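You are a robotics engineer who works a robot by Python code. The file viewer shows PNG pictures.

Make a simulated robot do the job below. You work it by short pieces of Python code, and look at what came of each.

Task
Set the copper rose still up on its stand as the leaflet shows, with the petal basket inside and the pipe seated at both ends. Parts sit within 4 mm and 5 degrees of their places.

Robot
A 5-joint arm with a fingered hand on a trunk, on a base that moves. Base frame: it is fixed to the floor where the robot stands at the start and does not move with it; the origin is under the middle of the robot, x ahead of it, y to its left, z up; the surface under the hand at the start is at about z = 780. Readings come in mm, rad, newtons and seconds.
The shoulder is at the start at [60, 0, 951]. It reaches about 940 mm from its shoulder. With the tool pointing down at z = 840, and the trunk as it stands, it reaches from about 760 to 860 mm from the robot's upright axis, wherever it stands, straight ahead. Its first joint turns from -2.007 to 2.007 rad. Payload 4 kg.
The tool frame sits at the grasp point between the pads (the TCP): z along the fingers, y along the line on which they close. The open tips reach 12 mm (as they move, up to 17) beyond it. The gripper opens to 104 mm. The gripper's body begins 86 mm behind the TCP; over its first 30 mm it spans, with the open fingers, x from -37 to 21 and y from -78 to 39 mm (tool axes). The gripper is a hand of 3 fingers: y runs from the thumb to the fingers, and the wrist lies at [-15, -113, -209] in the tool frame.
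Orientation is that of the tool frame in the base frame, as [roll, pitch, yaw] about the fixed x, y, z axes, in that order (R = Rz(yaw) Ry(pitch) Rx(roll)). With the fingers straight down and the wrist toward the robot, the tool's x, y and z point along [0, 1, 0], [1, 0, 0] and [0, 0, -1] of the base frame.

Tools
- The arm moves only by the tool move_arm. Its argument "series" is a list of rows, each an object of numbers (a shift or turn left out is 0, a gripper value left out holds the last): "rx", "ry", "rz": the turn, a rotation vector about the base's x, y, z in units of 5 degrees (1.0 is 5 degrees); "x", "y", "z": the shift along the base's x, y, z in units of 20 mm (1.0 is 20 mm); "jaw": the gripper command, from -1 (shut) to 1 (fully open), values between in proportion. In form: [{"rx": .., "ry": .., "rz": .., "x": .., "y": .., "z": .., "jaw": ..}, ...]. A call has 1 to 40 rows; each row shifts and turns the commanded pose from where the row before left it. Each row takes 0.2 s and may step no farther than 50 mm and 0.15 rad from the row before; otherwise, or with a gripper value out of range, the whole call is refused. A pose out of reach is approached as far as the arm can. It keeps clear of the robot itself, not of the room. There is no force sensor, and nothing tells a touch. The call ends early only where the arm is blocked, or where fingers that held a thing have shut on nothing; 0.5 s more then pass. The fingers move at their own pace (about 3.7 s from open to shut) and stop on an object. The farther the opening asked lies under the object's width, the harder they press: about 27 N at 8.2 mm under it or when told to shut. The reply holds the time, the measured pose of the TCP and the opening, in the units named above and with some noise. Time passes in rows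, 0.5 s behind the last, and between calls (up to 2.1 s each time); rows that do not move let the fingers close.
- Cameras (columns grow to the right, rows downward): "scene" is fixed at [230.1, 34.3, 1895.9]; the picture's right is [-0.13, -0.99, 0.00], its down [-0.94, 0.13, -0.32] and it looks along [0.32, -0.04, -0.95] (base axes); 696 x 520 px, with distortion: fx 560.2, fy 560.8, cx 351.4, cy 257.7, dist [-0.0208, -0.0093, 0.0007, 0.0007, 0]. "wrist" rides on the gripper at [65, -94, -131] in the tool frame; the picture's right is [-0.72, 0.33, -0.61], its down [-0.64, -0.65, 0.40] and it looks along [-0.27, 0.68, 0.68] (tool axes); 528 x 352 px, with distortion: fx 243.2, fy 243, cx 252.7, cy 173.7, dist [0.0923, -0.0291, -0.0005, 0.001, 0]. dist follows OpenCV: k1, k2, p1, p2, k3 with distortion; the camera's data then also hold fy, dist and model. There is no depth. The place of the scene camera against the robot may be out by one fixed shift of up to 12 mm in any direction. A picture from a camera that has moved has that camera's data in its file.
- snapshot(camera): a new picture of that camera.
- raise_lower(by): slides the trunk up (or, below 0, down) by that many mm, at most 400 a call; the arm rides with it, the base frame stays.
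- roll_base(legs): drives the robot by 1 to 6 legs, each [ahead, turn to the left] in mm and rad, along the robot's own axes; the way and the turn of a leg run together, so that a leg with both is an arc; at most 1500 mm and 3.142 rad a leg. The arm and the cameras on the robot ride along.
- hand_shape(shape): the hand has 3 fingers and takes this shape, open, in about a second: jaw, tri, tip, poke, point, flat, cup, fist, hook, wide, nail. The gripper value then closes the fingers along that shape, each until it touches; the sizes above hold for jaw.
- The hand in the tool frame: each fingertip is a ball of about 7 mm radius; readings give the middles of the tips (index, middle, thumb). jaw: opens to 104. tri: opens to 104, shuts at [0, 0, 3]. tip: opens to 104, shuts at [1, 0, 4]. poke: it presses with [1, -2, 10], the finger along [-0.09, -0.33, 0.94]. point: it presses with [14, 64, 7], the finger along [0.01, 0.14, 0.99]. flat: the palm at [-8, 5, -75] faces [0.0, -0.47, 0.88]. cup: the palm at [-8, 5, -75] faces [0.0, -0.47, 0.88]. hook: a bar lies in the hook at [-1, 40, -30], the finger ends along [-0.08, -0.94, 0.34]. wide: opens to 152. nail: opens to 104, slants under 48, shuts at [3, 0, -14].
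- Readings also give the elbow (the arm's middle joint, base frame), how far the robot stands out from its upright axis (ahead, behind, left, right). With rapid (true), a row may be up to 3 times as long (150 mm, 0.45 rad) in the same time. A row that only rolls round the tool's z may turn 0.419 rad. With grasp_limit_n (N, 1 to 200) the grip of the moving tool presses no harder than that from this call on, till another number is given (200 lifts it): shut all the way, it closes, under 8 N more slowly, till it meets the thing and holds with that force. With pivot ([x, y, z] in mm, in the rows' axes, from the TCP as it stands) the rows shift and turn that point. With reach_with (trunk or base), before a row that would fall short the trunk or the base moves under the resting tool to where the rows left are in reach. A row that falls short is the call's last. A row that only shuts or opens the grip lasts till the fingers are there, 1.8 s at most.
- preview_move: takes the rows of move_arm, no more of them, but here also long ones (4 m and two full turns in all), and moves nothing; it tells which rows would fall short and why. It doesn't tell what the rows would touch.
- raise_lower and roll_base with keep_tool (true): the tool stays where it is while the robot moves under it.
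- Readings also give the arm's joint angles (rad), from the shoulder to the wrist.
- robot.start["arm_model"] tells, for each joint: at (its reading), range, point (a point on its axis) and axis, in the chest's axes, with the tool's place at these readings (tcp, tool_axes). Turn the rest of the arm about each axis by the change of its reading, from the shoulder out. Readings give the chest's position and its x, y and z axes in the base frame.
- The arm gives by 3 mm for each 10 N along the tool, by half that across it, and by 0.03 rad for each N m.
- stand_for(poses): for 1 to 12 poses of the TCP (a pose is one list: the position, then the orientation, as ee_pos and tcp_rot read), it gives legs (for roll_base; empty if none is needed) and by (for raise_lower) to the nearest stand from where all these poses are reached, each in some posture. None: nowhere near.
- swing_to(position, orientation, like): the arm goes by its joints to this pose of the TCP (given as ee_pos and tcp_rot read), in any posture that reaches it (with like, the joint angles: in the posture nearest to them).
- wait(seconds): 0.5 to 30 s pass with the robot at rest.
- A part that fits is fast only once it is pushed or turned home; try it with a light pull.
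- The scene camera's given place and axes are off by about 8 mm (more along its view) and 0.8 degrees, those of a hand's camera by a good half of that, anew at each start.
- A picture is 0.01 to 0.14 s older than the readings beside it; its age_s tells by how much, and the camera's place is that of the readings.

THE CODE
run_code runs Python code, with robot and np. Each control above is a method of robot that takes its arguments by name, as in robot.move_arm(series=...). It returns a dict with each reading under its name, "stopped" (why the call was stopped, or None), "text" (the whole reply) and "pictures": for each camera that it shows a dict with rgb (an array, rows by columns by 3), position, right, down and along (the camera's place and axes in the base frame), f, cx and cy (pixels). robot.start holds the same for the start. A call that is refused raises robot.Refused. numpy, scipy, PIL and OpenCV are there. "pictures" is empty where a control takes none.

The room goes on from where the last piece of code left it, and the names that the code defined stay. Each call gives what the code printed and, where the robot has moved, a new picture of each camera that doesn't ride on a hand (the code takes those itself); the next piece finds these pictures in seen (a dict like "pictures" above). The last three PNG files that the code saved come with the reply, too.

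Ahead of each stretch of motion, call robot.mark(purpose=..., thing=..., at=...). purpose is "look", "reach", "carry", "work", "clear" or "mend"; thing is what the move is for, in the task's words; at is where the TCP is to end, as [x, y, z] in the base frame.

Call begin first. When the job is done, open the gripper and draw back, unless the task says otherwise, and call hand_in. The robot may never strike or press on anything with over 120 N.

Request:
begin()

```text
The code runs in /workdir/runs/start0.
t: 0.0
ee_pos: [564.9, 21.5, 1019.1]
tcp_rot: [-3.141, -0.005, 1.572]
finger_gap: 103.7
shape: jaw
fingertips: [[6.0, 57.8, 3.8], [-11.3, 59.2, 3.7], [-0.1, -59.5, 2.5]]
joint angles: [-0.01, 0.005, 0.0, 1.843, 0.0, 0.648, 0.009]
elbow: [99.0, -0.2, 1288.4]
trunk travel left (down, up): [-464.0, 526.0]
robot x, y, heading: [-3.1, 1.8, 0.002]
stands out: [640.0, 286.0, 326.0, 326.0]
chest position: [-0.1, 0.6, 950.8]
chest axes: [[1.0, 0.0, 0.0], [0.0, 1.0, -0.0001], [0.0, 0.0001, 1.0]]
at 0 s; pictures: scene
```

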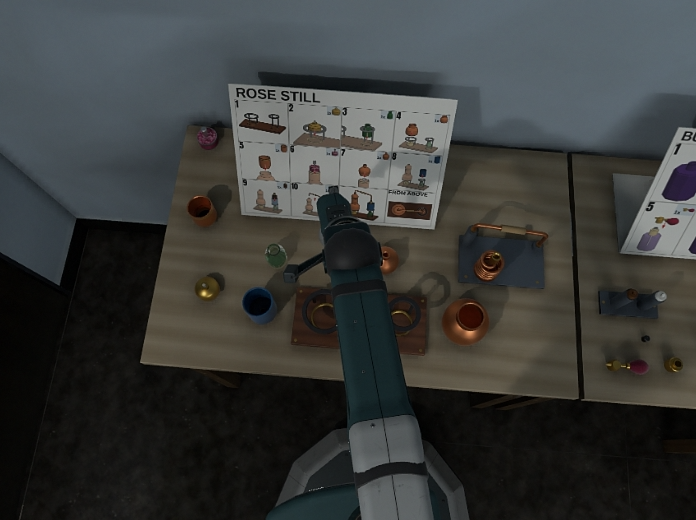

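```python
from PIL import Image
import cv2, json
print({k:v for k,v in robot.start.items() if k not in ('pictures',)})
s=robot.snapshot(camera='scene'); w=robot.snapshot(camera='wrist')
S=s['pictures']['scene']; W=w['pictures']['wrist']
print({k:v for k,v in S.items() if k!='rgb'}); print({k:v for k,v in W.items() if k!='rgb'})
def crop(p,box,k,name,g=1.0):
    a=p['rgb'] if isinstance(p,dict) else p
    a=np.asarray(a)
    if g!=1: a=(255*(a/255.)**g)
    im=Image.fromarray(np.clip(a,0,255).astype(np.uint8))
    if box: im=im.crop(box)
    im=im.resize((int(im.width*k),int(im.height*k)),Image.BICUBIC); im.save(name)
crop(S,(220,75,470,235),6,'a.png',.8)
crop(W,None,2.5,'w.png',.8)
crop(S,(150,170,580,380),3.5,'b.png',.7)
```

```text
{'stopped': None, 'text': 't: 0.0\nee_pos: [564.9, 21.5, 1019.1]\ntcp_rot: [-3.141, -0.005, 1.572]\nfinger_gap: 103.7\nshape: jaw\nfingertips: [[6.0, 57.8, 3.8], [-11.3, 59.2, 3.7], [-0.1, -59.5, 2.5]]\njoint angles: [-0.01, 0.005, 0.0, 1.843, 0.0, 0.648, 0.009]\nelbow: [99.0, -0.2, 1288.4]\ntrunk travel left (down, up): [-464.0, 526.0]\nrobot x, y, heading: [-3.1, 1.8, 0.002]\nstands out: [640.0, 286.0, 326.0, 326.0]\nchest position: [-0.1, 0.6, 950.8]\nchest axes: [[1.0, 0.0, 0.0], [0.0, 1.0, -0.0001], [0.0, 0.0001, 1.0]]', 't': 0.0, 'ee_pos': [564.9, 21.5, 1019.1], 'tcp_rot': [-3.141, -0.005, 1.572], 'finger_gap': 103.7, 'shape': 'jaw', 'fingertips': [[6.0, 57.8, 3.8], [-11.3, 59.2, 3.7], [-0.1, -59.5, 2.5]], 'joint angles': [-0.01, 0.005, 0.0, 1.843, 0.0, 0.648, 0.009], 'elbow': [99.0, -0.2, 1288.4], 'trunk travel left (down, up)': [-464.0, 526.0], 'robot x, y, heading': [-3.1, 1.8, 0.002], 'stands out': [640.0, 286.0, 326.0, 326.0], 'chest position': [-0.1, 0.6, 950.8], 'chest axes': [[1.0, 0.0, 0.0], [0.0, 1.0, -0.0001], [0.0, 0.0001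, 1.0]], 'arm_model': {'at': [-0.01047, 0.00559, 0.0, 1.84324, 0.0, 0.64699, 0.00855], 'range': [[-1.95477, 1.95477], [-0.31416, 2.70526], [0.0, 0.0], [0.03491, 2.56563], [0.0, 0.0], [-2.00713, 2.00713], [-3.00197, 3.00197]], 'point': [[60.0, -0.1, -99.9], [60.0, -0.1, 0.1], [60.6, -0.1, 101.9], [99.2, 0.3, 339.2], [218.6, 1.5, 344.0], [450.5, 4.0, 277.8], [492.6, 4.4, 221.9]], 'axis': [[0.0, 0.0001, -1.0], [-0.0104, 0.9999, 0.0001], [0.0, 0.0, 0.0], [-0.0104, 0.9999, 0.0001], [0.0, 0.0, 0.0], [-0.0104, 0.9999, 0.0001], [0.6018, 0.0063, -0.7987]], 'slides': [False, False, False, False, False, False, False], 'tcp': [563.9, 20.6, 68.6], 'tool_axes': [[-0.0036, 1.0, 0.0052], [1.0, 0.0036, -0.0001], [-0.0001, 0.0052, -1.0]]}}
{'position': array([ 230.1,   34.3, 1895.9]), 'right': array([-0.1344, -0.9909,  0.    ]), 'down': array([-0.9388,  0.1273, -0.3201]), 'along': array([ 0.3172, -0.043 , -0.9474]), 'f': 560.2, 'cx': 351.4, 'cy': 257.7, 'fy': 560.8, 'dist': array([-0.0208, -0.0093,  0.0007,  0.0007,  0.    ]), 'model': 'radial', 'age_s': 0.038}
{'position': array([ 470.8,   85.7, 1152.7]), 'right': array([ 0.328 , -0.7208,  0.6105]), 'down': array([-0.6507, -0.641 , -0.4073]), 'along': array([ 0.6849, -0.2636, -0.6794]), 'f': 243.2, 'cx': 252.7, 'cy': 173.7, 'fy': 243.0, 'dist': array([ 0.0923, -0.0291, -0.0005,  0.001 ,  0.    ]), 'model': 'radial', 'age_s': 0.038}
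at 0 s; pictures: a.png, w.png, b.png
```

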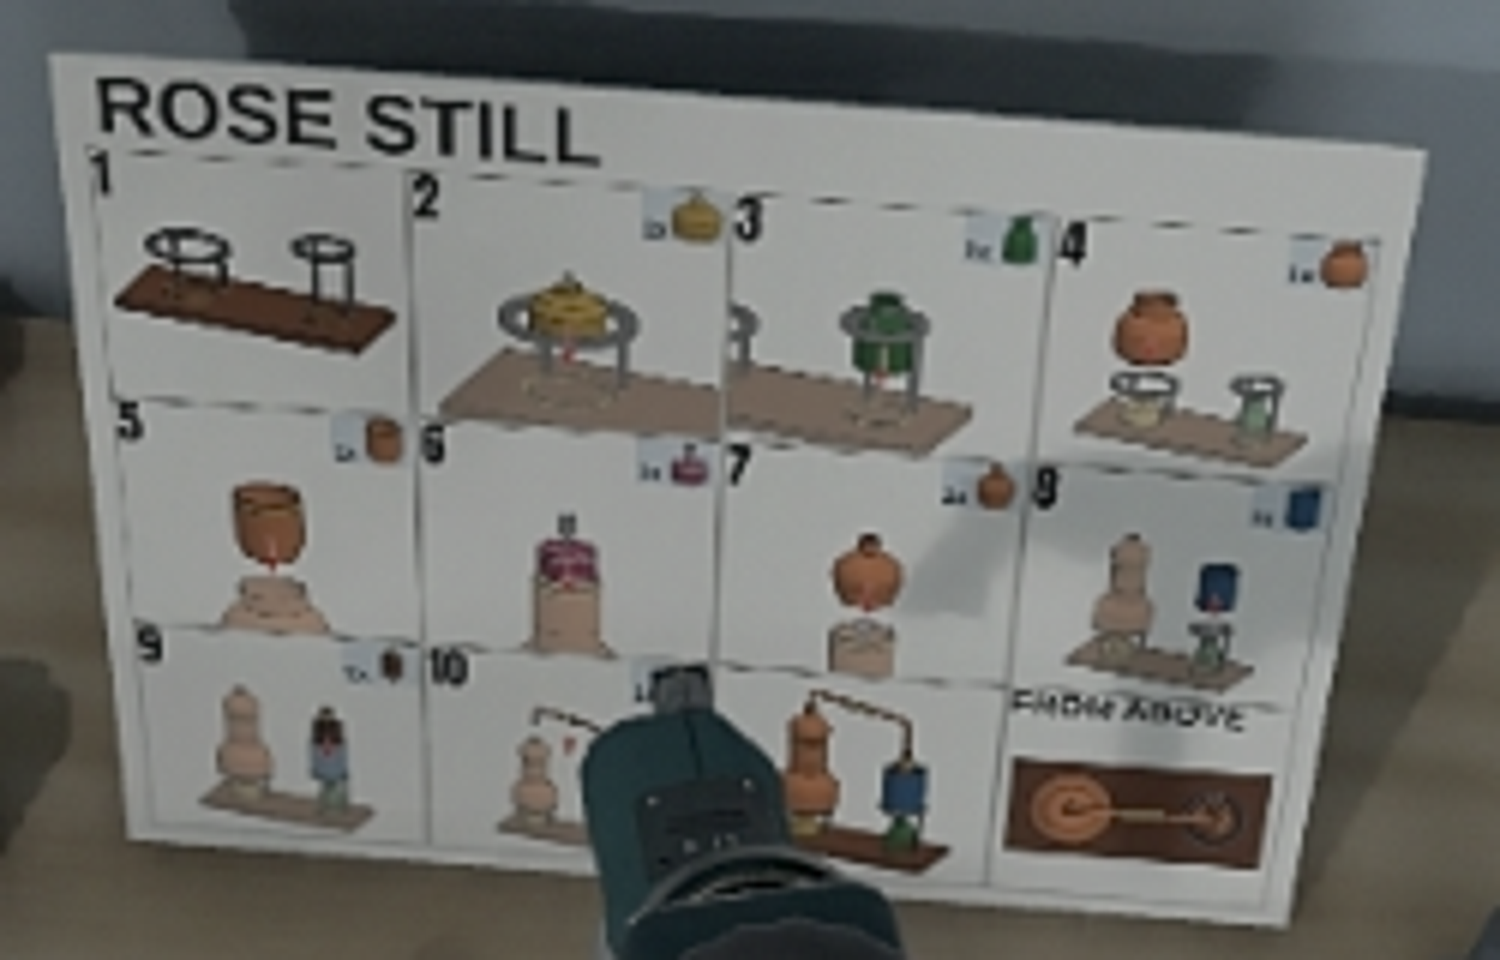

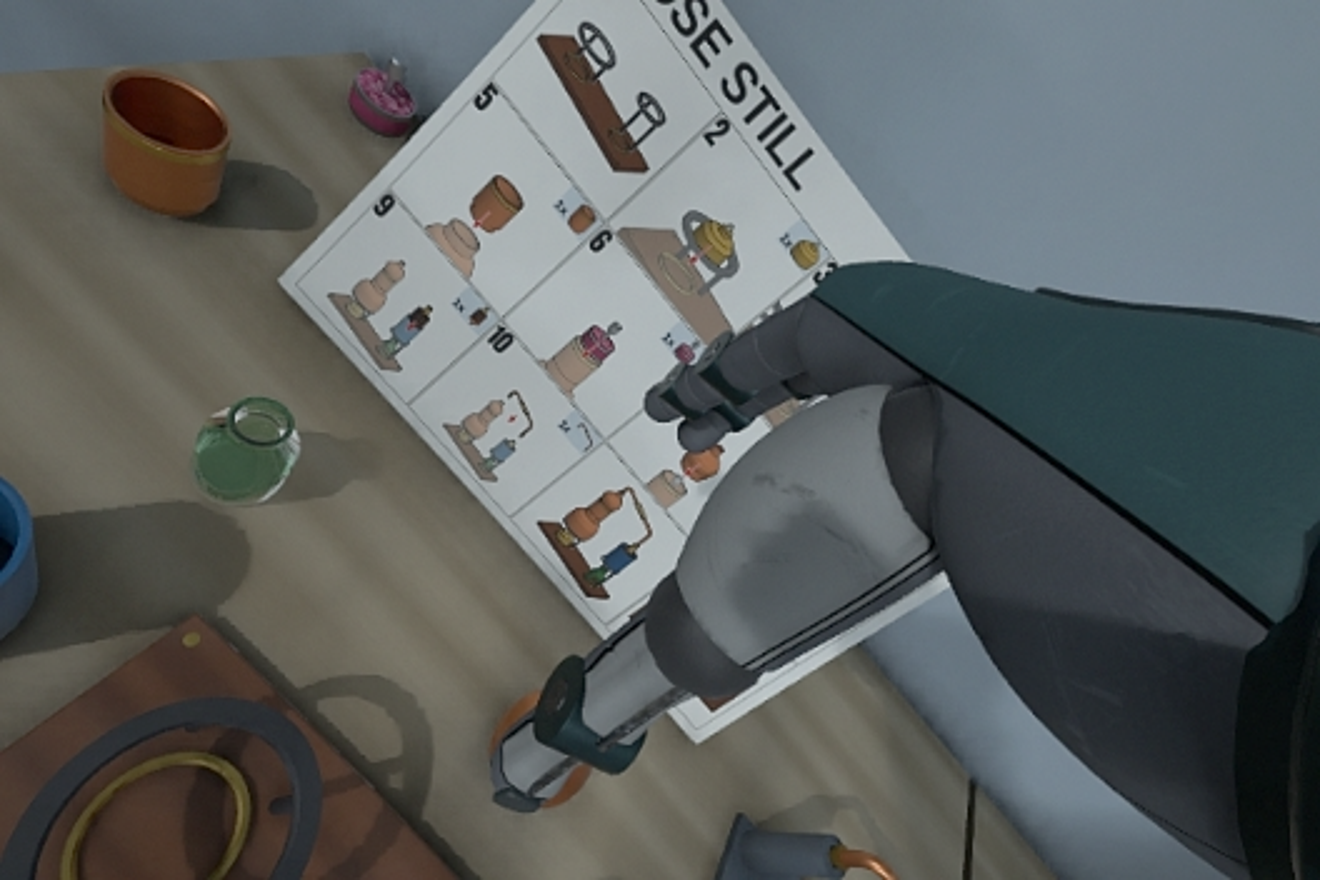

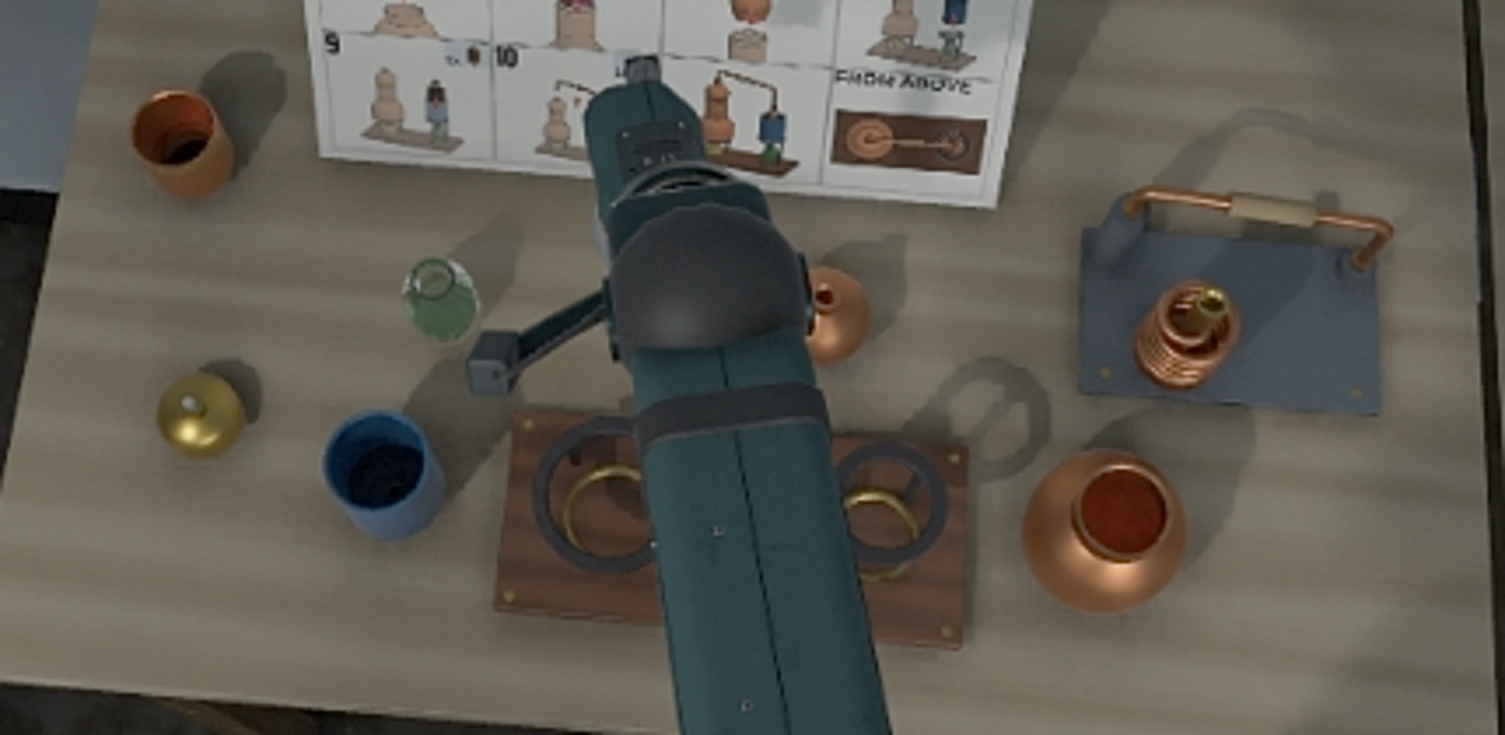

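```python
from scipy.spatial.transform import Rotation as Rot
from scipy.optimize import least_squares
import time
np.set_printoptions(precision=3,suppress=True,linewidth=160)
def snap(cam,n=6):
    acc=0; P=[];E=[];Q=[];RR=[]
    for i in range(n):
        r=robot.snapshot(camera=cam); p=r['pictures'][cam]
        acc=acc+p['rgb'].astype(float); P.append(p); E.append(r['ee_pos']); Q.append(r['joint angles']); RR.append(r['tcp_rot'])
    o=dict(P[-1]); o['rgb']=acc/n
    for k in ('position','right','down','along'): o[k]=np.mean([p[k] for p in P],0)
    o['ee']=np.mean(E,0); o['q']=np.mean(Q,0); o['R']=Rot.from_euler('xyz',RR).mean().as_matrix(); o['t']=r['t']; o['ee_sd']=np.std(E,0)
    return o
t0=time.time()
S0=snap('scene',10); W0=snap('wrist',10)
print(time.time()-t0, S0['t'],W0['t'],W0['ee'],W0['ee_sd'],W0['position'], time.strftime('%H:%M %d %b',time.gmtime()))
def warp(p,src,size,name):
    M=cv2.getPerspectiveTransform(np.float32(src),np.float32([[0,0],[size[0],0],size,[0,size[1]]]))
    o=cv2.warpPerspective(p['rgb'].astype(np.float32),M,size,flags=cv2.INTER_LANCZOS4)
    Image.fromarray(np.clip(o*1.4,0,255).astype(np.uint8)).save(name)
warp(S0,[[228,83.5],[457.5,99.5],[434.5,229],[241,214]],(1600,1200),'a.png')
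im=Image.fromarray(np.clip(W0['rgb']*1.4,0,255).astype(np.uint8)).crop((100,0,380,280)).resize((1680,1680),Image.LANCZOS).rotate(50,Image.BICUBIC); im.save('w.png')
crop(S0,(430,205,570,355),9,'b.png',.7)
```

```text
Traceback (most recent call last):
  File "code2", line 16, in <module>
    S0=snap('scene',10); W0=snap('wrist',10)
  File "code2", line 10, in snap
    acc=acc+p['rgb'].astype(float); P.append(p); E.append(r['ee_pos']); Q.append(r['joint angles']); RR.append(r['tcp_rot'])
                                                          ~^^^^^^^^^^
KeyError: 'ee_pos'
at 0 s; pictures: none, as the robot has not moved
```

```python
print({k:v for k,v in w.items() if k!='pictures'})
def snap(cam,n=6):
    acc=0; P=[]
    for i in range(n):
        r=robot.snapshot(camera=cam); p=r['pictures'][cam]
        acc=acc+p['rgb'].astype(float); P.append(p)
    o=dict(P[-1]); o['rgb']=acc/n
    o['sd']=np.std([p['position'] for p in P],0); o['isd']=np.std([p['rgb'] for p in P],0).mean()
    for k in ('position','right','down','along'): o[k]=np.mean([p[k] for p in P],0)
    return o
t0=time.time()
S0=snap('scene',10); W0=snap('wrist',10)
print(time.time()-t0, W0['sd'], W0['isd'], S0['isd'], W0['position'])
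def warp(p,src,size,name):
    M=cv2.getPerspectiveTransform(np.float32(src),np.float32([[0,0],[size[0],0],size,[0,size[1]]]))
    o=cv2.warpPerspective(p['rgb'].astype(np.float32),M,size,flags=cv2.INTER_LANCZOS4)
    Image.fromarray(np.clip(o*1.4,0,255).astype(np.uint8)).save(name)
warp(S0,[[228,83.5],[457.5,99.5],[434.5,229],[241,214]],(1600,1200),'a.png')
im=Image.fromarray(np.clip(W0['rgb']*1.4,0,255).astype(np.uint8)).crop((100,0,380,280)).resize((1680,1680),Image.LANCZOS).rotate(50,Image.BICUBIC); im.save('w.png')
crop(S0,(430,205,570,355),9,'b.png',.7)
```

```text
{'stopped': None, 'text': 'taken', 'taken': ''}
5.396581411361694 [0. 0. 0.] 3.7771202413679315 0.7056245737676222 [ 470.8   85.7 1152.7]
at 0 s; pictures: a.png, w.png, b.png
```

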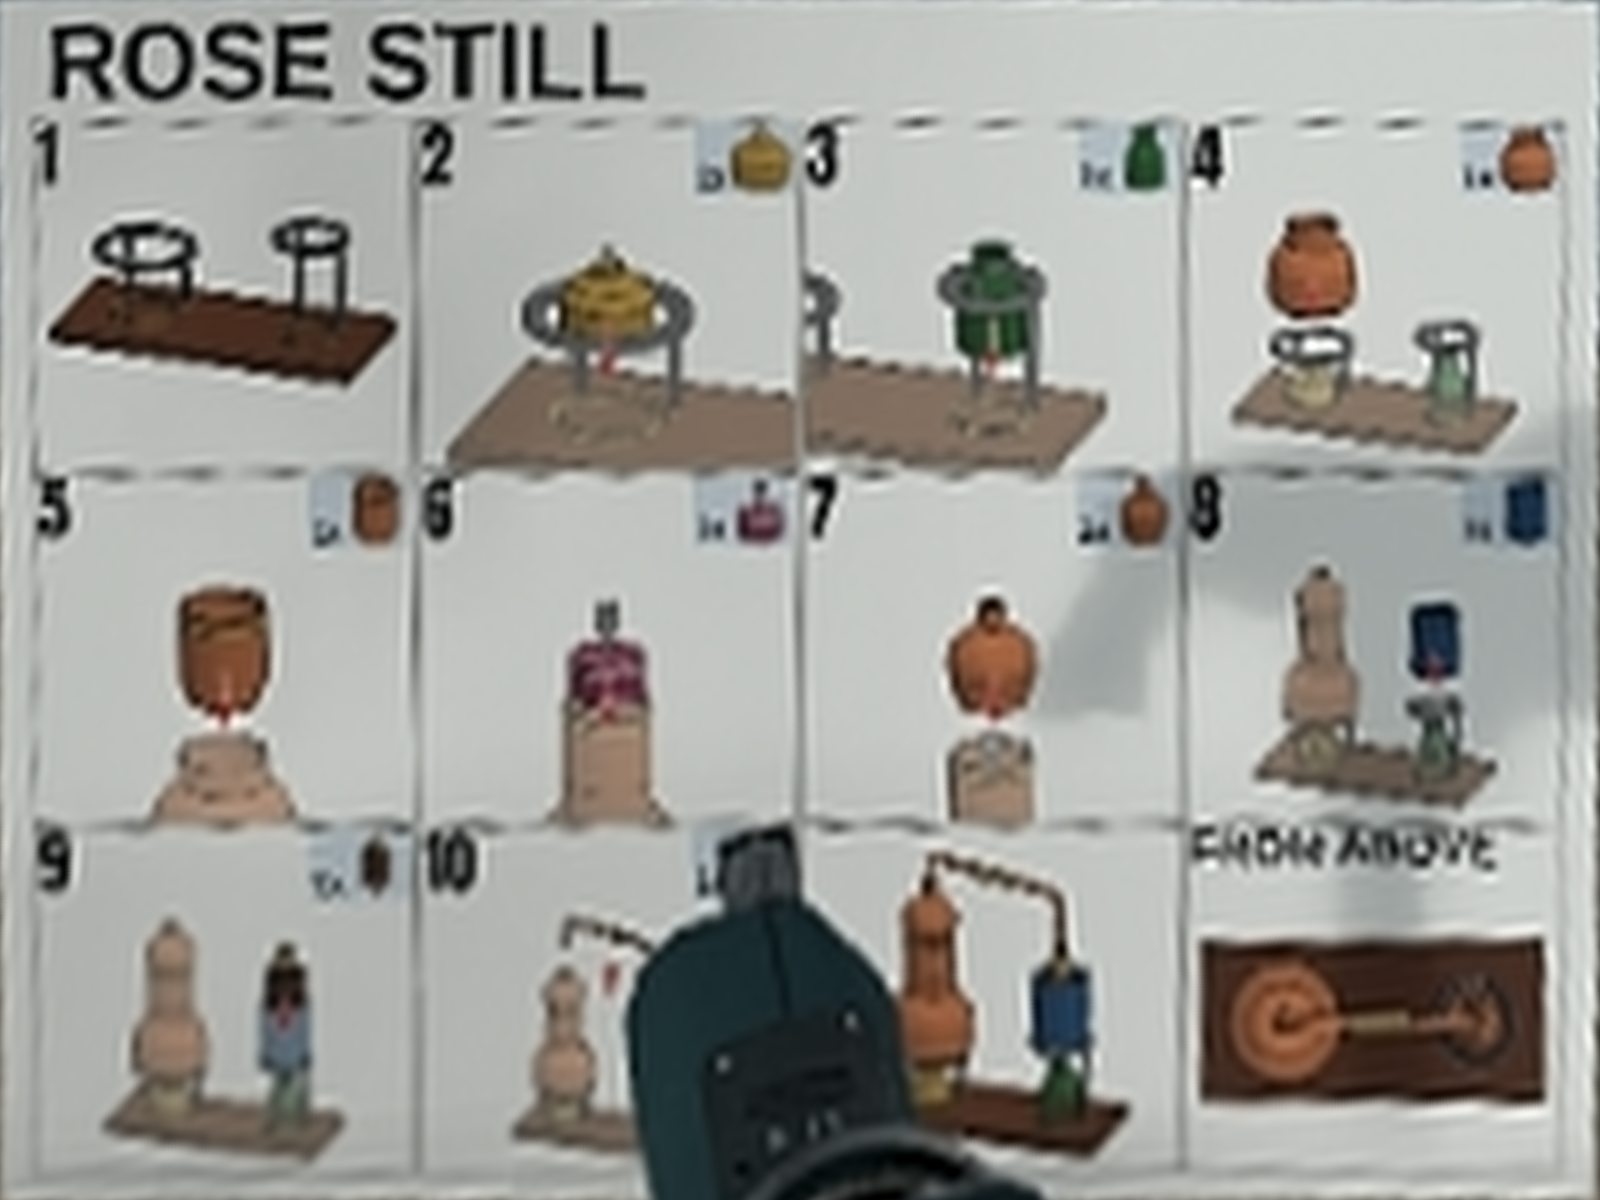

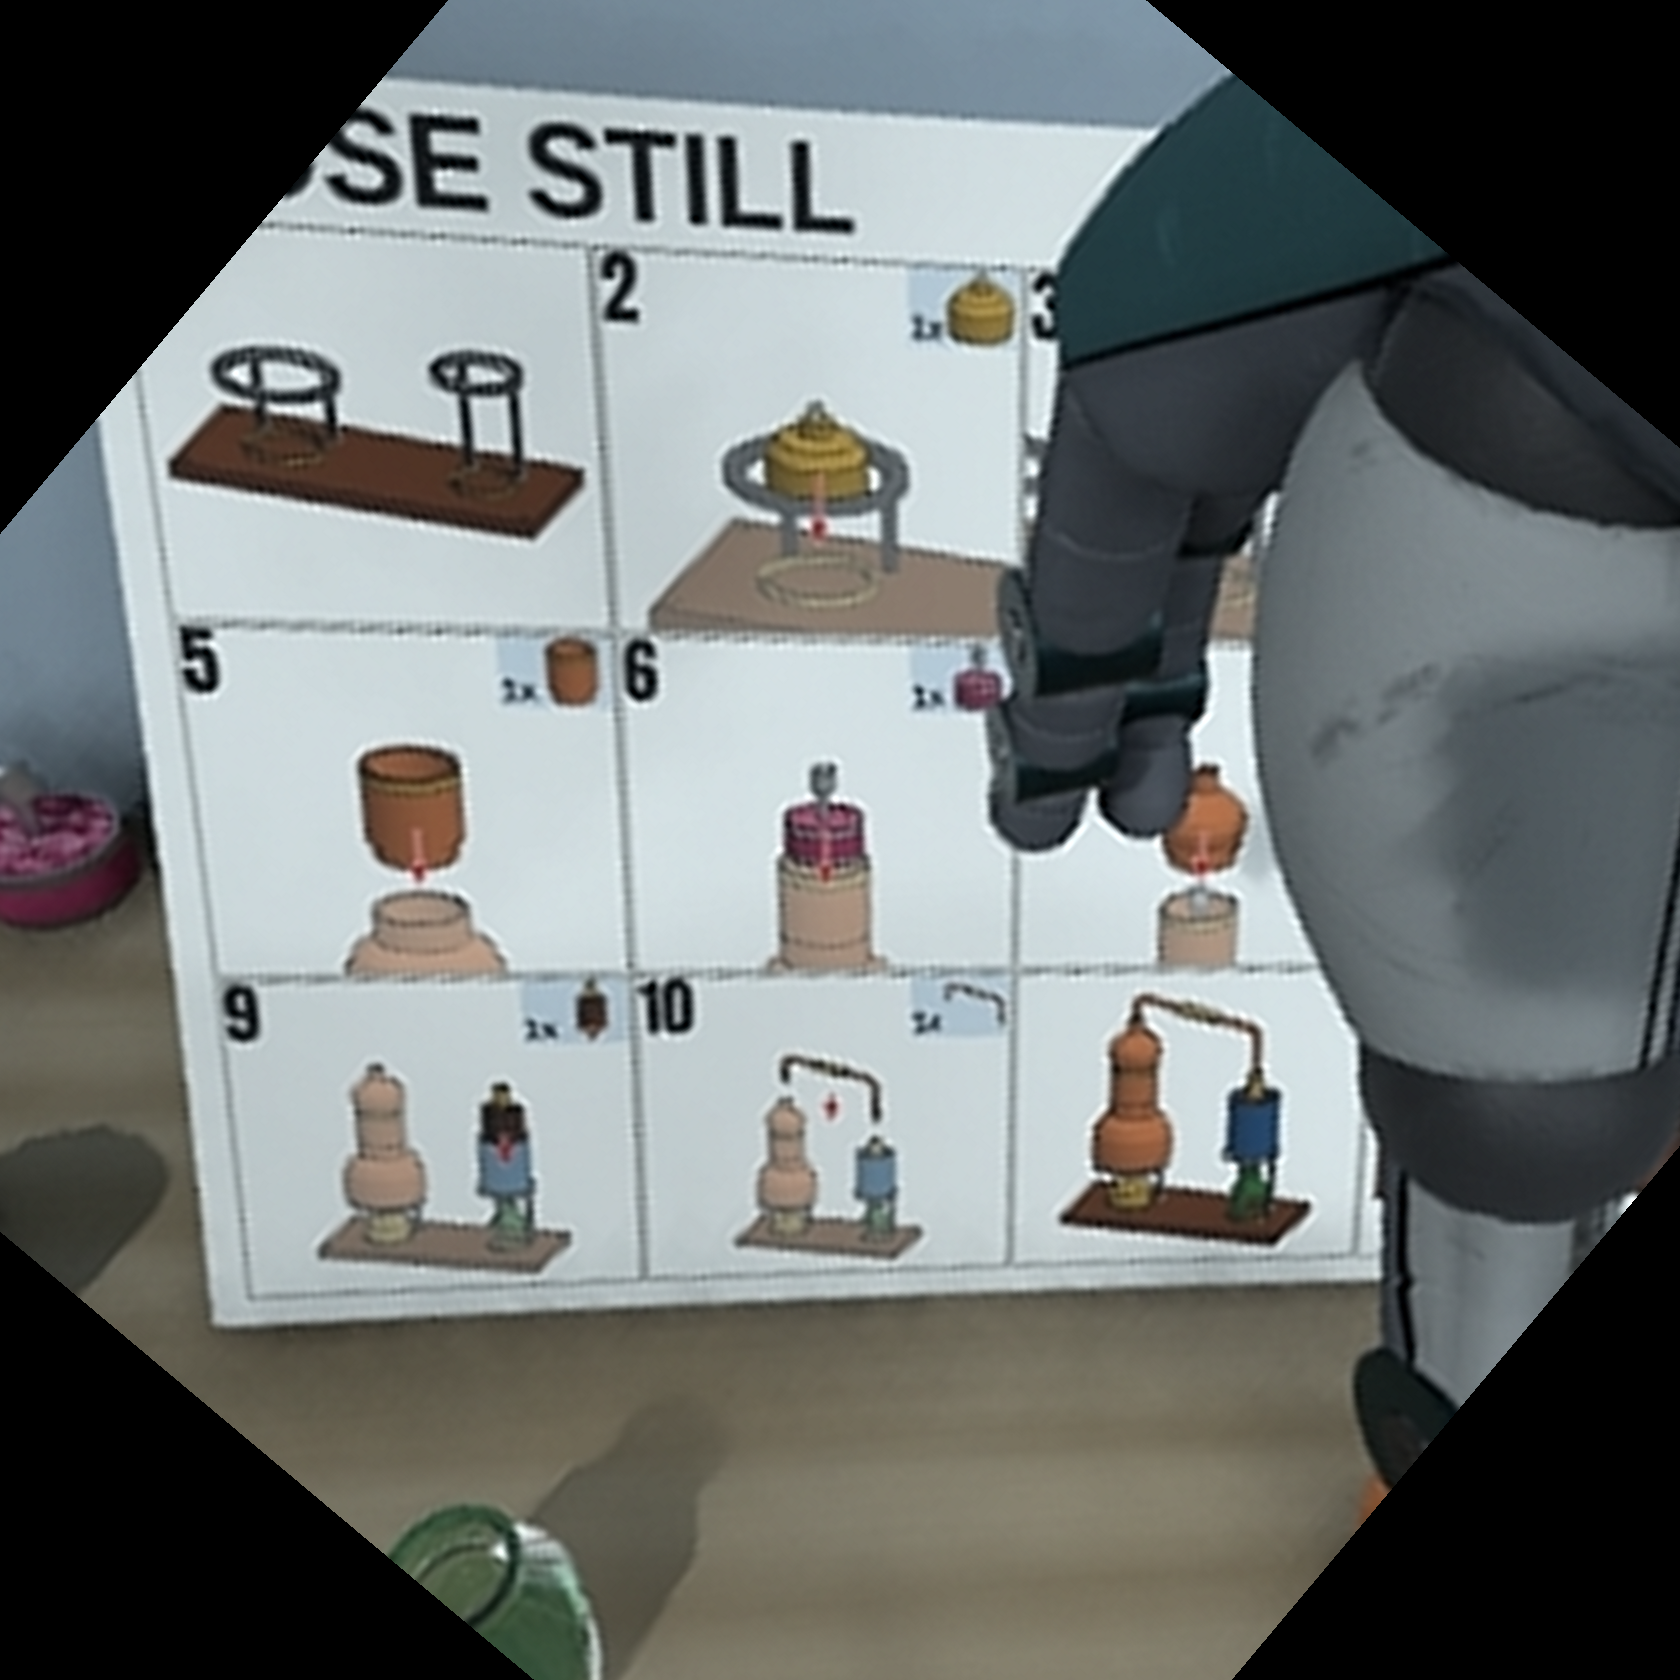

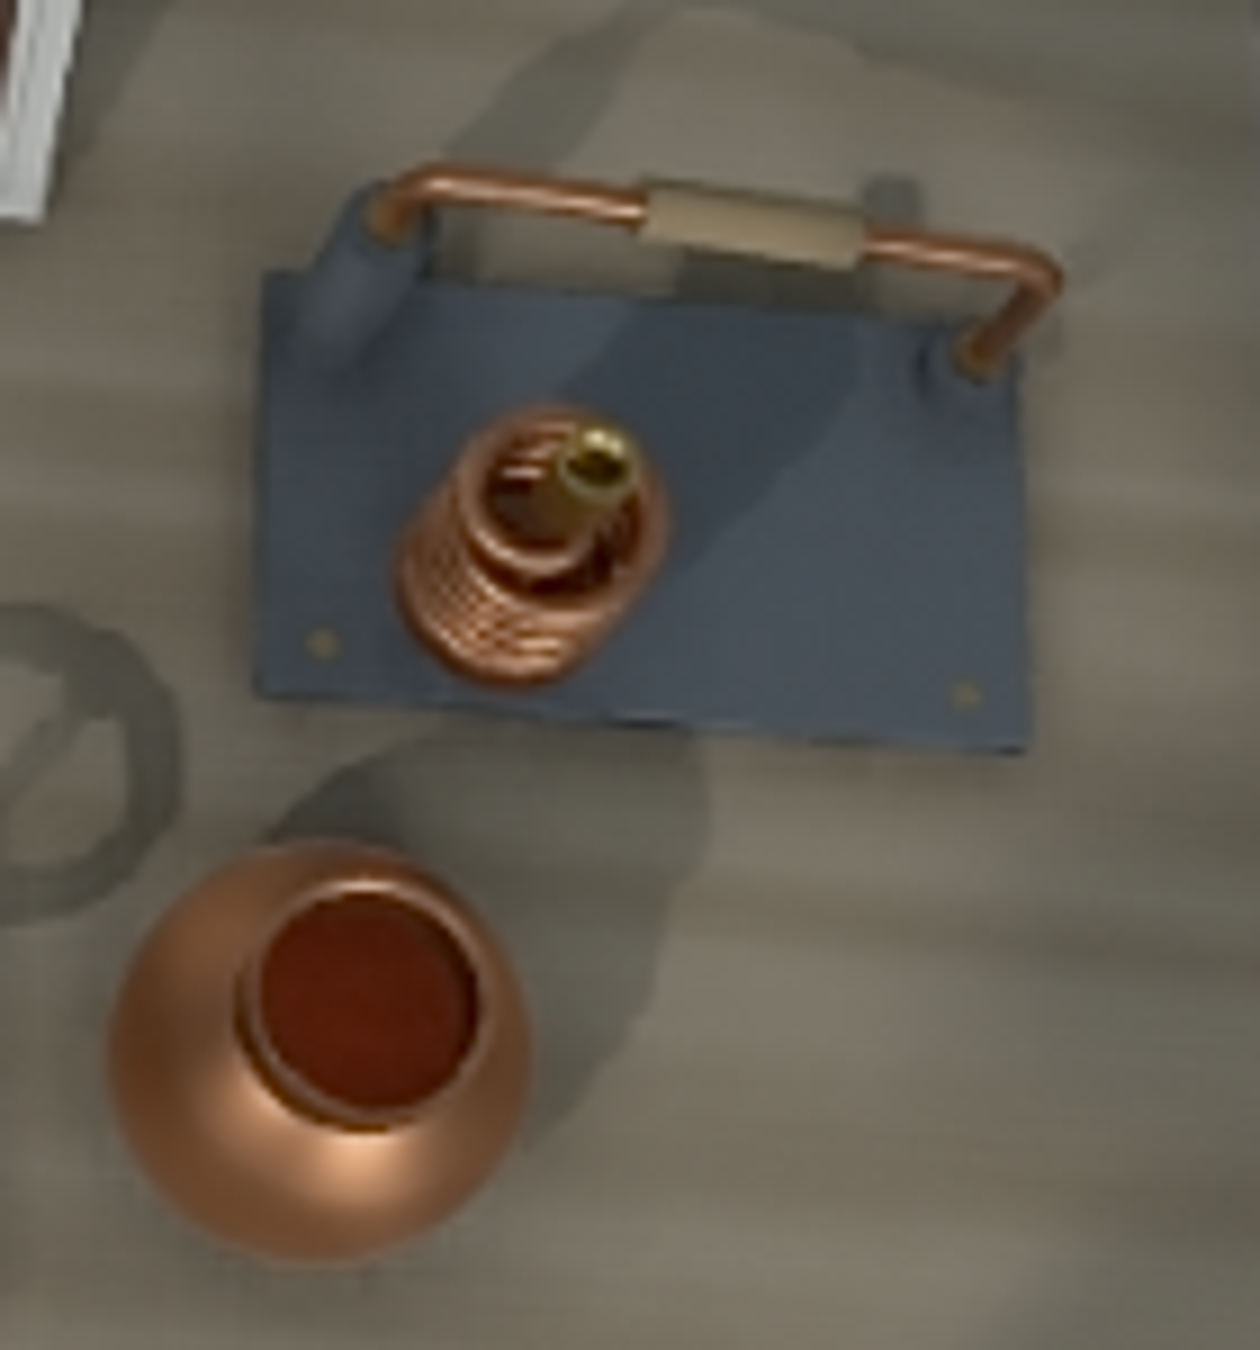

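```python
def camR(p):
    M=np.array([p['right'],p['down'],p['along']]).T
    u,_,vt=np.linalg.svd(M); return u@vt
def Kof(p): return np.array([[p['f'],0,p['cx']],[0,p['fy'],p['cy']],[0,0,1.]])
CAL={'scene':np.zeros(6),'wrist':np.zeros(6)}
def kind(p): return 'scene' if p['f']>400 else 'wrist'
def pose(p,cal=None):
    c=(cal or CAL)[kind(p)]; R=camR(p); t=p['position']+R@c[:3]; R=R@Rot.from_rotvec(c[3:]).as_matrix()
    if 'adj' in p:
        a=p['adj']; t=t+a[:3]; R=Rot.from_rotvec(a[3:]).as_matrix()@R
    return t,R
def projRt(p,t,R,X):
    c=(np.atleast_2d(X)-t)@R; x=c[:,0]/c[:,2]; y=c[:,1]/c[:,2]; k1,k2,p1,p2,k3=p['dist']
    r2=x*x+y*y; r2c=np.minimum(r2,2.5); d=1+k1*r2c+k2*r2c*r2c
    return np.c_[p['f']*(x*d+2*p1*x*y+p2*(r2+2*x*x))+p['cx'],p['fy']*(y*d+p1*(r2+2*y*y)+2*p2*x*y)+p['cy']]
def proj(p,X):
    t,R=pose(p); return projRt(p,t,R,X)
def ray(p,uv):
    t,R=pose(p); n=cv2.undistortPointsIter(np.array(uv,float).reshape(-1,1,2),Kof(p),p['dist'],None,None,(3,50,1e-9)).reshape(-1,2)
    d=np.c_[n,np.ones(len(n))]@R.T; return t,d/np.linalg.norm(d,axis=1)[:,None]
def onz(p,uv,z):
    t,d=ray(p,uv); return (t+d*((z-t[2])/d[:,2])[:,None]).squeeze()
def tri(obs):
    A=np.zeros((3,3));b=np.zeros(3)
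    for p,uv in obs:
        t,d=ray(p,uv); d=d[0]; M=np.eye(3)-np.outer(d,d); A+=M;b+=M@t
    X=np.linalg.solve(A,b); return X,[ (proj(p,X)[0]-uv).round(1) for p,uv in obs]
for n,uv,z in [('burner',(207,288),800),('flask',(276,256),790),('column',(204,216),780),('basket',(207,139),795),('cooler',(261,309),780),('head',(385,259),815),('pot',(465,322),825),('coil',(487,268),800),('ringL',(326,317),795),('ringR',(399,322),795),('postL',(468,241),790),('postR',(536,246),790),('b1',(291,344),792),('b2',(424.5,354.5),792),('b3',(427,296.5),792),('b4',(297,286),792),('leafL',(241,214),782),('leafR',(434.5,229),782),('tab',(141,363),780),('tab',(578,399),780),('tab',(189,125),780),('tab',(568,152),780)]:
    print(n,onz(S0,uv,z))
print(tri([(S0,(241,214)),(W0,(111,111.5))]))
print(tri([(S0,(434.5,229)),(W0,(278.5,297))]))
print(tri([(S0,(300.5,291.3)),(W0,(76.2,255.5))]))
print('flask top',tri([(S0,(273,249)),(W0,(104,167.5))]))
print('col top',tri([(S0,(200,206.5)),(W0,(67,44))]))
AM=robot.start['arm_model']
JI=[0,1,3,5,6]
def fk(q,chest=(0,0,950.8),hd=0,full=False):
    q=np.array(q,float)
    if len(q)==7: q=q[JI]
    R=np.eye(3);t=np.zeros(3);pts=[]
    for k,j in enumerate(JI):
        a=np.array(AM['axis'][j]);a/=np.linalg.norm(a);p=np.array(AM['point'][j])
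        pts.append(R@p+t)
        Rj=Rot.from_rotvec(a*(q[k]-AM['at'][j])).as_matrix()
        t=t+R@(p-Rj@p);R=R@Rj
    Rc=Rot.from_euler('z',hd).as_matrix()
    P=Rc@(R@np.array(AM['tcp'])+t)+chest; RR=Rc@R@np.array(AM['tool_axes']).T
    if full: return P,RR,[Rc@p+chest for p in pts]
    return P,RR
print(fk(robot.start['joint angles'],full=True))
crop(S0,(175,110,305,335),7,'b.png',.7)
crop(S0,(280,235,440,365),9,'a.png',.7)
```

```text
burner [572.192 284.    800.   ]
flask [625.239 139.542 790.   ]
column [740.78 286.63 780.  ]
basket [920.328 267.461 795.   ]
cooler [519.135 181.351 780.   ]
head [580.047 -82.152 815.   ]
pot [ 428.423 -215.397  825.   ]
coil [ 537.539 -288.415  800.   ]
ringL [481.428  51.579 795.   ]
ringR [451.752 -91.677 795.   ]
postL [ 604.158 -264.241  790.   ]
postR [ 574.014 -403.961  790.   ]
b1 [437.389 126.817 792.   ]
b2 [ 381.534 -131.257  792.   ]
b3 [ 496.653 -156.916  792.   ]
b4 [554.173 102.675 792.   ]
leafL [733.675 206.541 782.   ]
leafR [ 643.279 -200.883  782.   ]
tab [441.594 427.272 780.   ]
tab [ 257.452 -414.11   780.   ]
tab [972.16  309.925 780.   ]
tab [ 787.325 -534.032  780.   ]
(array([730.347, 205.174, 789.662]), [array([ 0.1, -0.1]), array([-0.2, -0. ])])
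(array([ 638.661, -196.715,  800.583]), [array([-0.3, -1. ]), array([-0.4,  1.3])])
(array([541.863,  95.741, 793.958]), [array([ 0.4, -0.2]), array([-1. , -0.2])])
flask top (array([618.766, 138.498, 850.817]), [array([-0.1,  0.1]), array([0.2, 0. ])])
col top (array([730.795, 279.411, 847.501]), [array([-0.4,  0.6]), array([1.5, 0.2])])
(array([ 563.728,   20.377, 1019.698]), array([[-0.003,  1.   , -0.   ],
       [ 1.   ,  0.003,  0.005],
       [ 0.005, -0.   , -1.   ]]), [array([ 60. ,  -0.1, 850.9]), array([ 60. ,  -0.1, 950.9]), array([  99.   ,    0.28 , 1290.023]), array([ 450.353,    3.815, 1228.915]), array([ 492.443,    4.195, 1173.007])])
at 0 s; pictures: b.png, a.png
```

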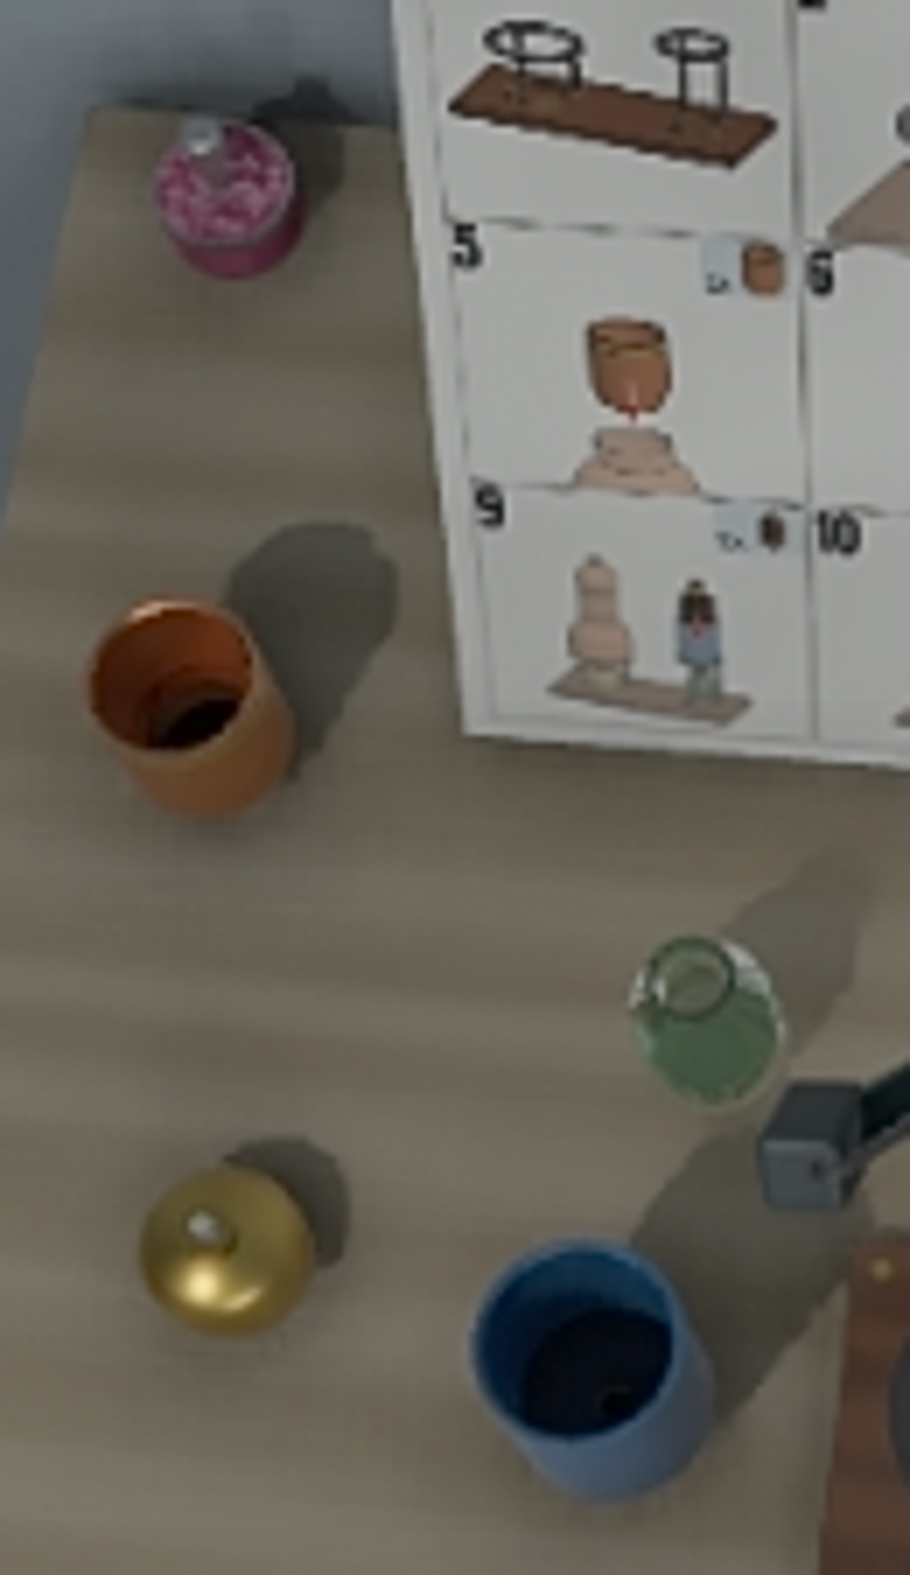

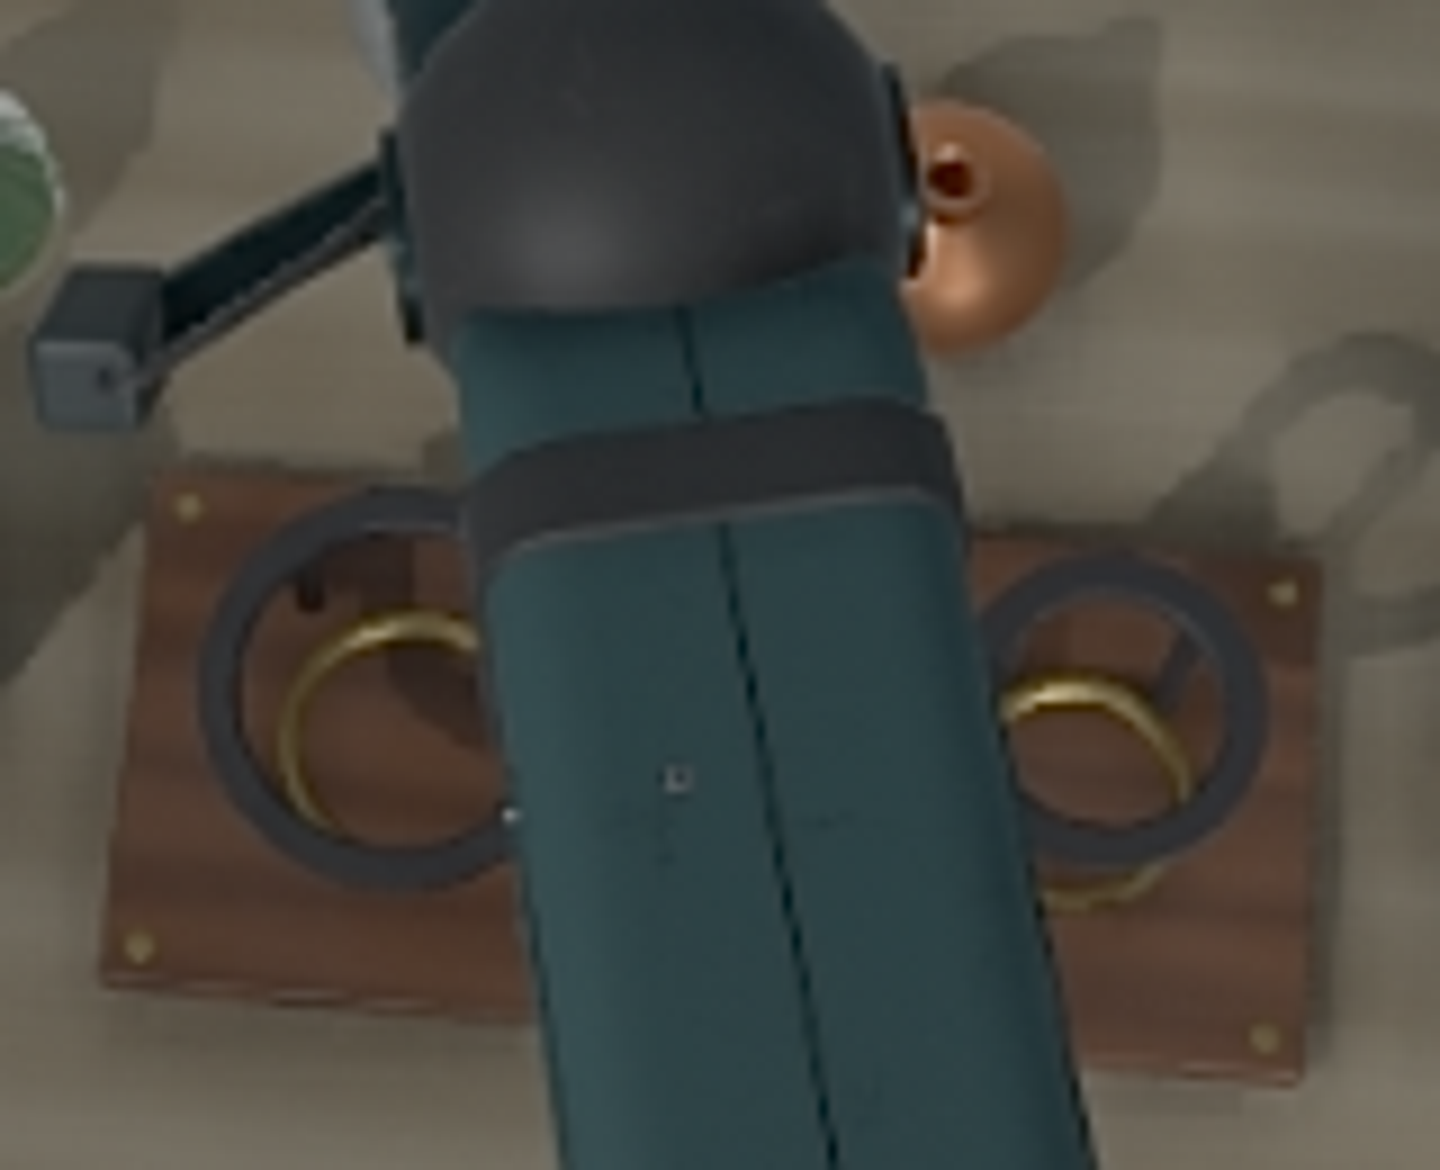

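```python
R0=np.array([[0,1,0],[1,0,0],[0,0,-1.]])
ST={'sh':np.array([60.,0.]),'P':np.array([564.2,20.8,1019.3]),'R':np.array(AM['tool_axes']).T,'gap':104.,'last':robot.start}
u,_,vt=np.linalg.svd(ST['R']); ST['R']=u@vt
P_,R_=fk([0,0.00559,1.84324,0.64699,0]); print(P_,R_)
LAT=15.2
def Rz(a): return Rot.from_euler('z',a).as_matrix()
def psi_of(P):
    d=np.array(P[:2])-ST['sh']; return np.arctan2(d[1],d[0])-np.arcsin(LAT/np.linalg.norm(d))
def Rdown(P): return Rz(psi_of(P))@R0
def path(wps,step=30,blend=30,acc=10,endstep=None):
    pts=[ST['P']]+[np.array(w,float) for w in wps]; D=[pts[0]]
    for i in range(1,len(pts)-1):
        a,b,c=pts[i-1:i+2]; la=np.linalg.norm(a-b);lc=np.linalg.norm(c-b)
        bl=blend[i-1] if hasattr(blend,'__len__') else blend
        ra=min(bl,la*(1 if i==1 else .5));rc=min(bl,lc*(1 if i==len(pts)-2 else .5))
        p=b+(a-b)/la*ra;q=b+(c-b)/lc*rc
        for t in np.linspace(0,1,20): D.append((1-t)**2*p+2*t*(1-t)*b+t*t*q)
    D.append(pts[-1]);D=np.array(D); s=np.r_[0,np.cumsum(np.linalg.norm(np.diff(D,axis=0),axis=1))];L=s[-1]
    g=np.linspace(0,L,2000);gm=(g[1:]+g[:-1])/2
    v=np.minimum(step,np.minimum(np.sqrt(2*acc*gm),np.sqrt(2*acc*(L-gm))))
    T=np.r_[0,np.cumsum(np.diff(g)/v)];n=max(1,int(np.ceil(T[-1]-.2)))
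    ss=np.interp(np.linspace(0,T[-1],n+1)[1:],T,g)
    return np.array([np.interp(ss,s,D[:,k]) for k in range(3)]).T, ss/L
def mkrows(Ps,Rs,gaps=None):
    rows=[];P=ST['P'];R=ST['R']
    for i,(p,r) in enumerate(zip(Ps,Rs)):
        d=(p-P)/20;rv=np.degrees(Rot.from_matrix(r@R.T).as_rotvec())/5
        row=dict(x=d[0],y=d[1],z=d[2],rx=rv[0],ry=rv[1],rz=rv[2]);row={k:float(v) for k,v in row.items()}
        if gaps is not None and gaps[i] is not None: row['jaw']=float(np.clip(gaps[i]/52-1,-1,1))
        rows.append(row);P=p;R=r
    return rows
LOG=[]
def rep(r):
    ST['last']=r; Rm=Rot.from_euler('xyz',r['tcp_rot']).as_matrix()
    LOG.append((ST['P'].copy(),ST['R'].copy(),{k:v for k,v in r.items() if k!='pictures'}))
    print('t',r['t'],'stop',r['stopped'],'ee',r['ee_pos'],'err',(np.array(r['ee_pos'])-ST['P']).round(1),'rerr',Rot.from_matrix(Rm@ST['R'].T).as_rotvec().round(4),'gap',r['finger_gap'],'\n tips',r['fingertips'],'q',r['joint angles'],'chest',r['chest position'])
def go(wps,gap=None,step=30,blend=30,acc=10,Rf=None,preview=False,gapfrom=0,**kw):
    Ps,fr=path(wps,step,blend,acc)
    Rs=[Rdown(p) if Rf is None else Rf(p,f) for p,f in zip(Ps,fr)]
    rows=mkrows(Ps,Rs,[gap if f>=gapfrom else None for f in fr])
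    if preview: print(len(rows),robot.preview_move(series=rows)['text']);return
    r=robot.move_arm(series=rows,**kw);ST['P']=Ps[-1];ST['R']=Rs[-1];rep(r);return r
go([(572,284,950)],gap=60,preview=True)
go([(481,52,825),(451,-92,850),(481,52,1085)],gap=60,preview=True)
crop(W0,(180,110,340,340),6,'a.png',.6)
```

```text
[ 563.985   15.022 1019.321] [[ 0.  1. -0.]
 [ 1. -0.  0.]
 [ 0. -0. -1.]]
12 every row is in reach
fingertips at the last pose, as now bent (base frame): [[621.0, 316.0, 947.0], [629.0, 301.0, 946.0], [520.0, 256.0, 948.0]]
23 every row is in reach
fingertips at the last pose, as now bent (base frame): [[538.0, 63.0, 1082.0], [540.0, 46.0, 1081.0], [422.0, 47.0, 1083.0]]
at 0 s; pictures: scene, a.png
```

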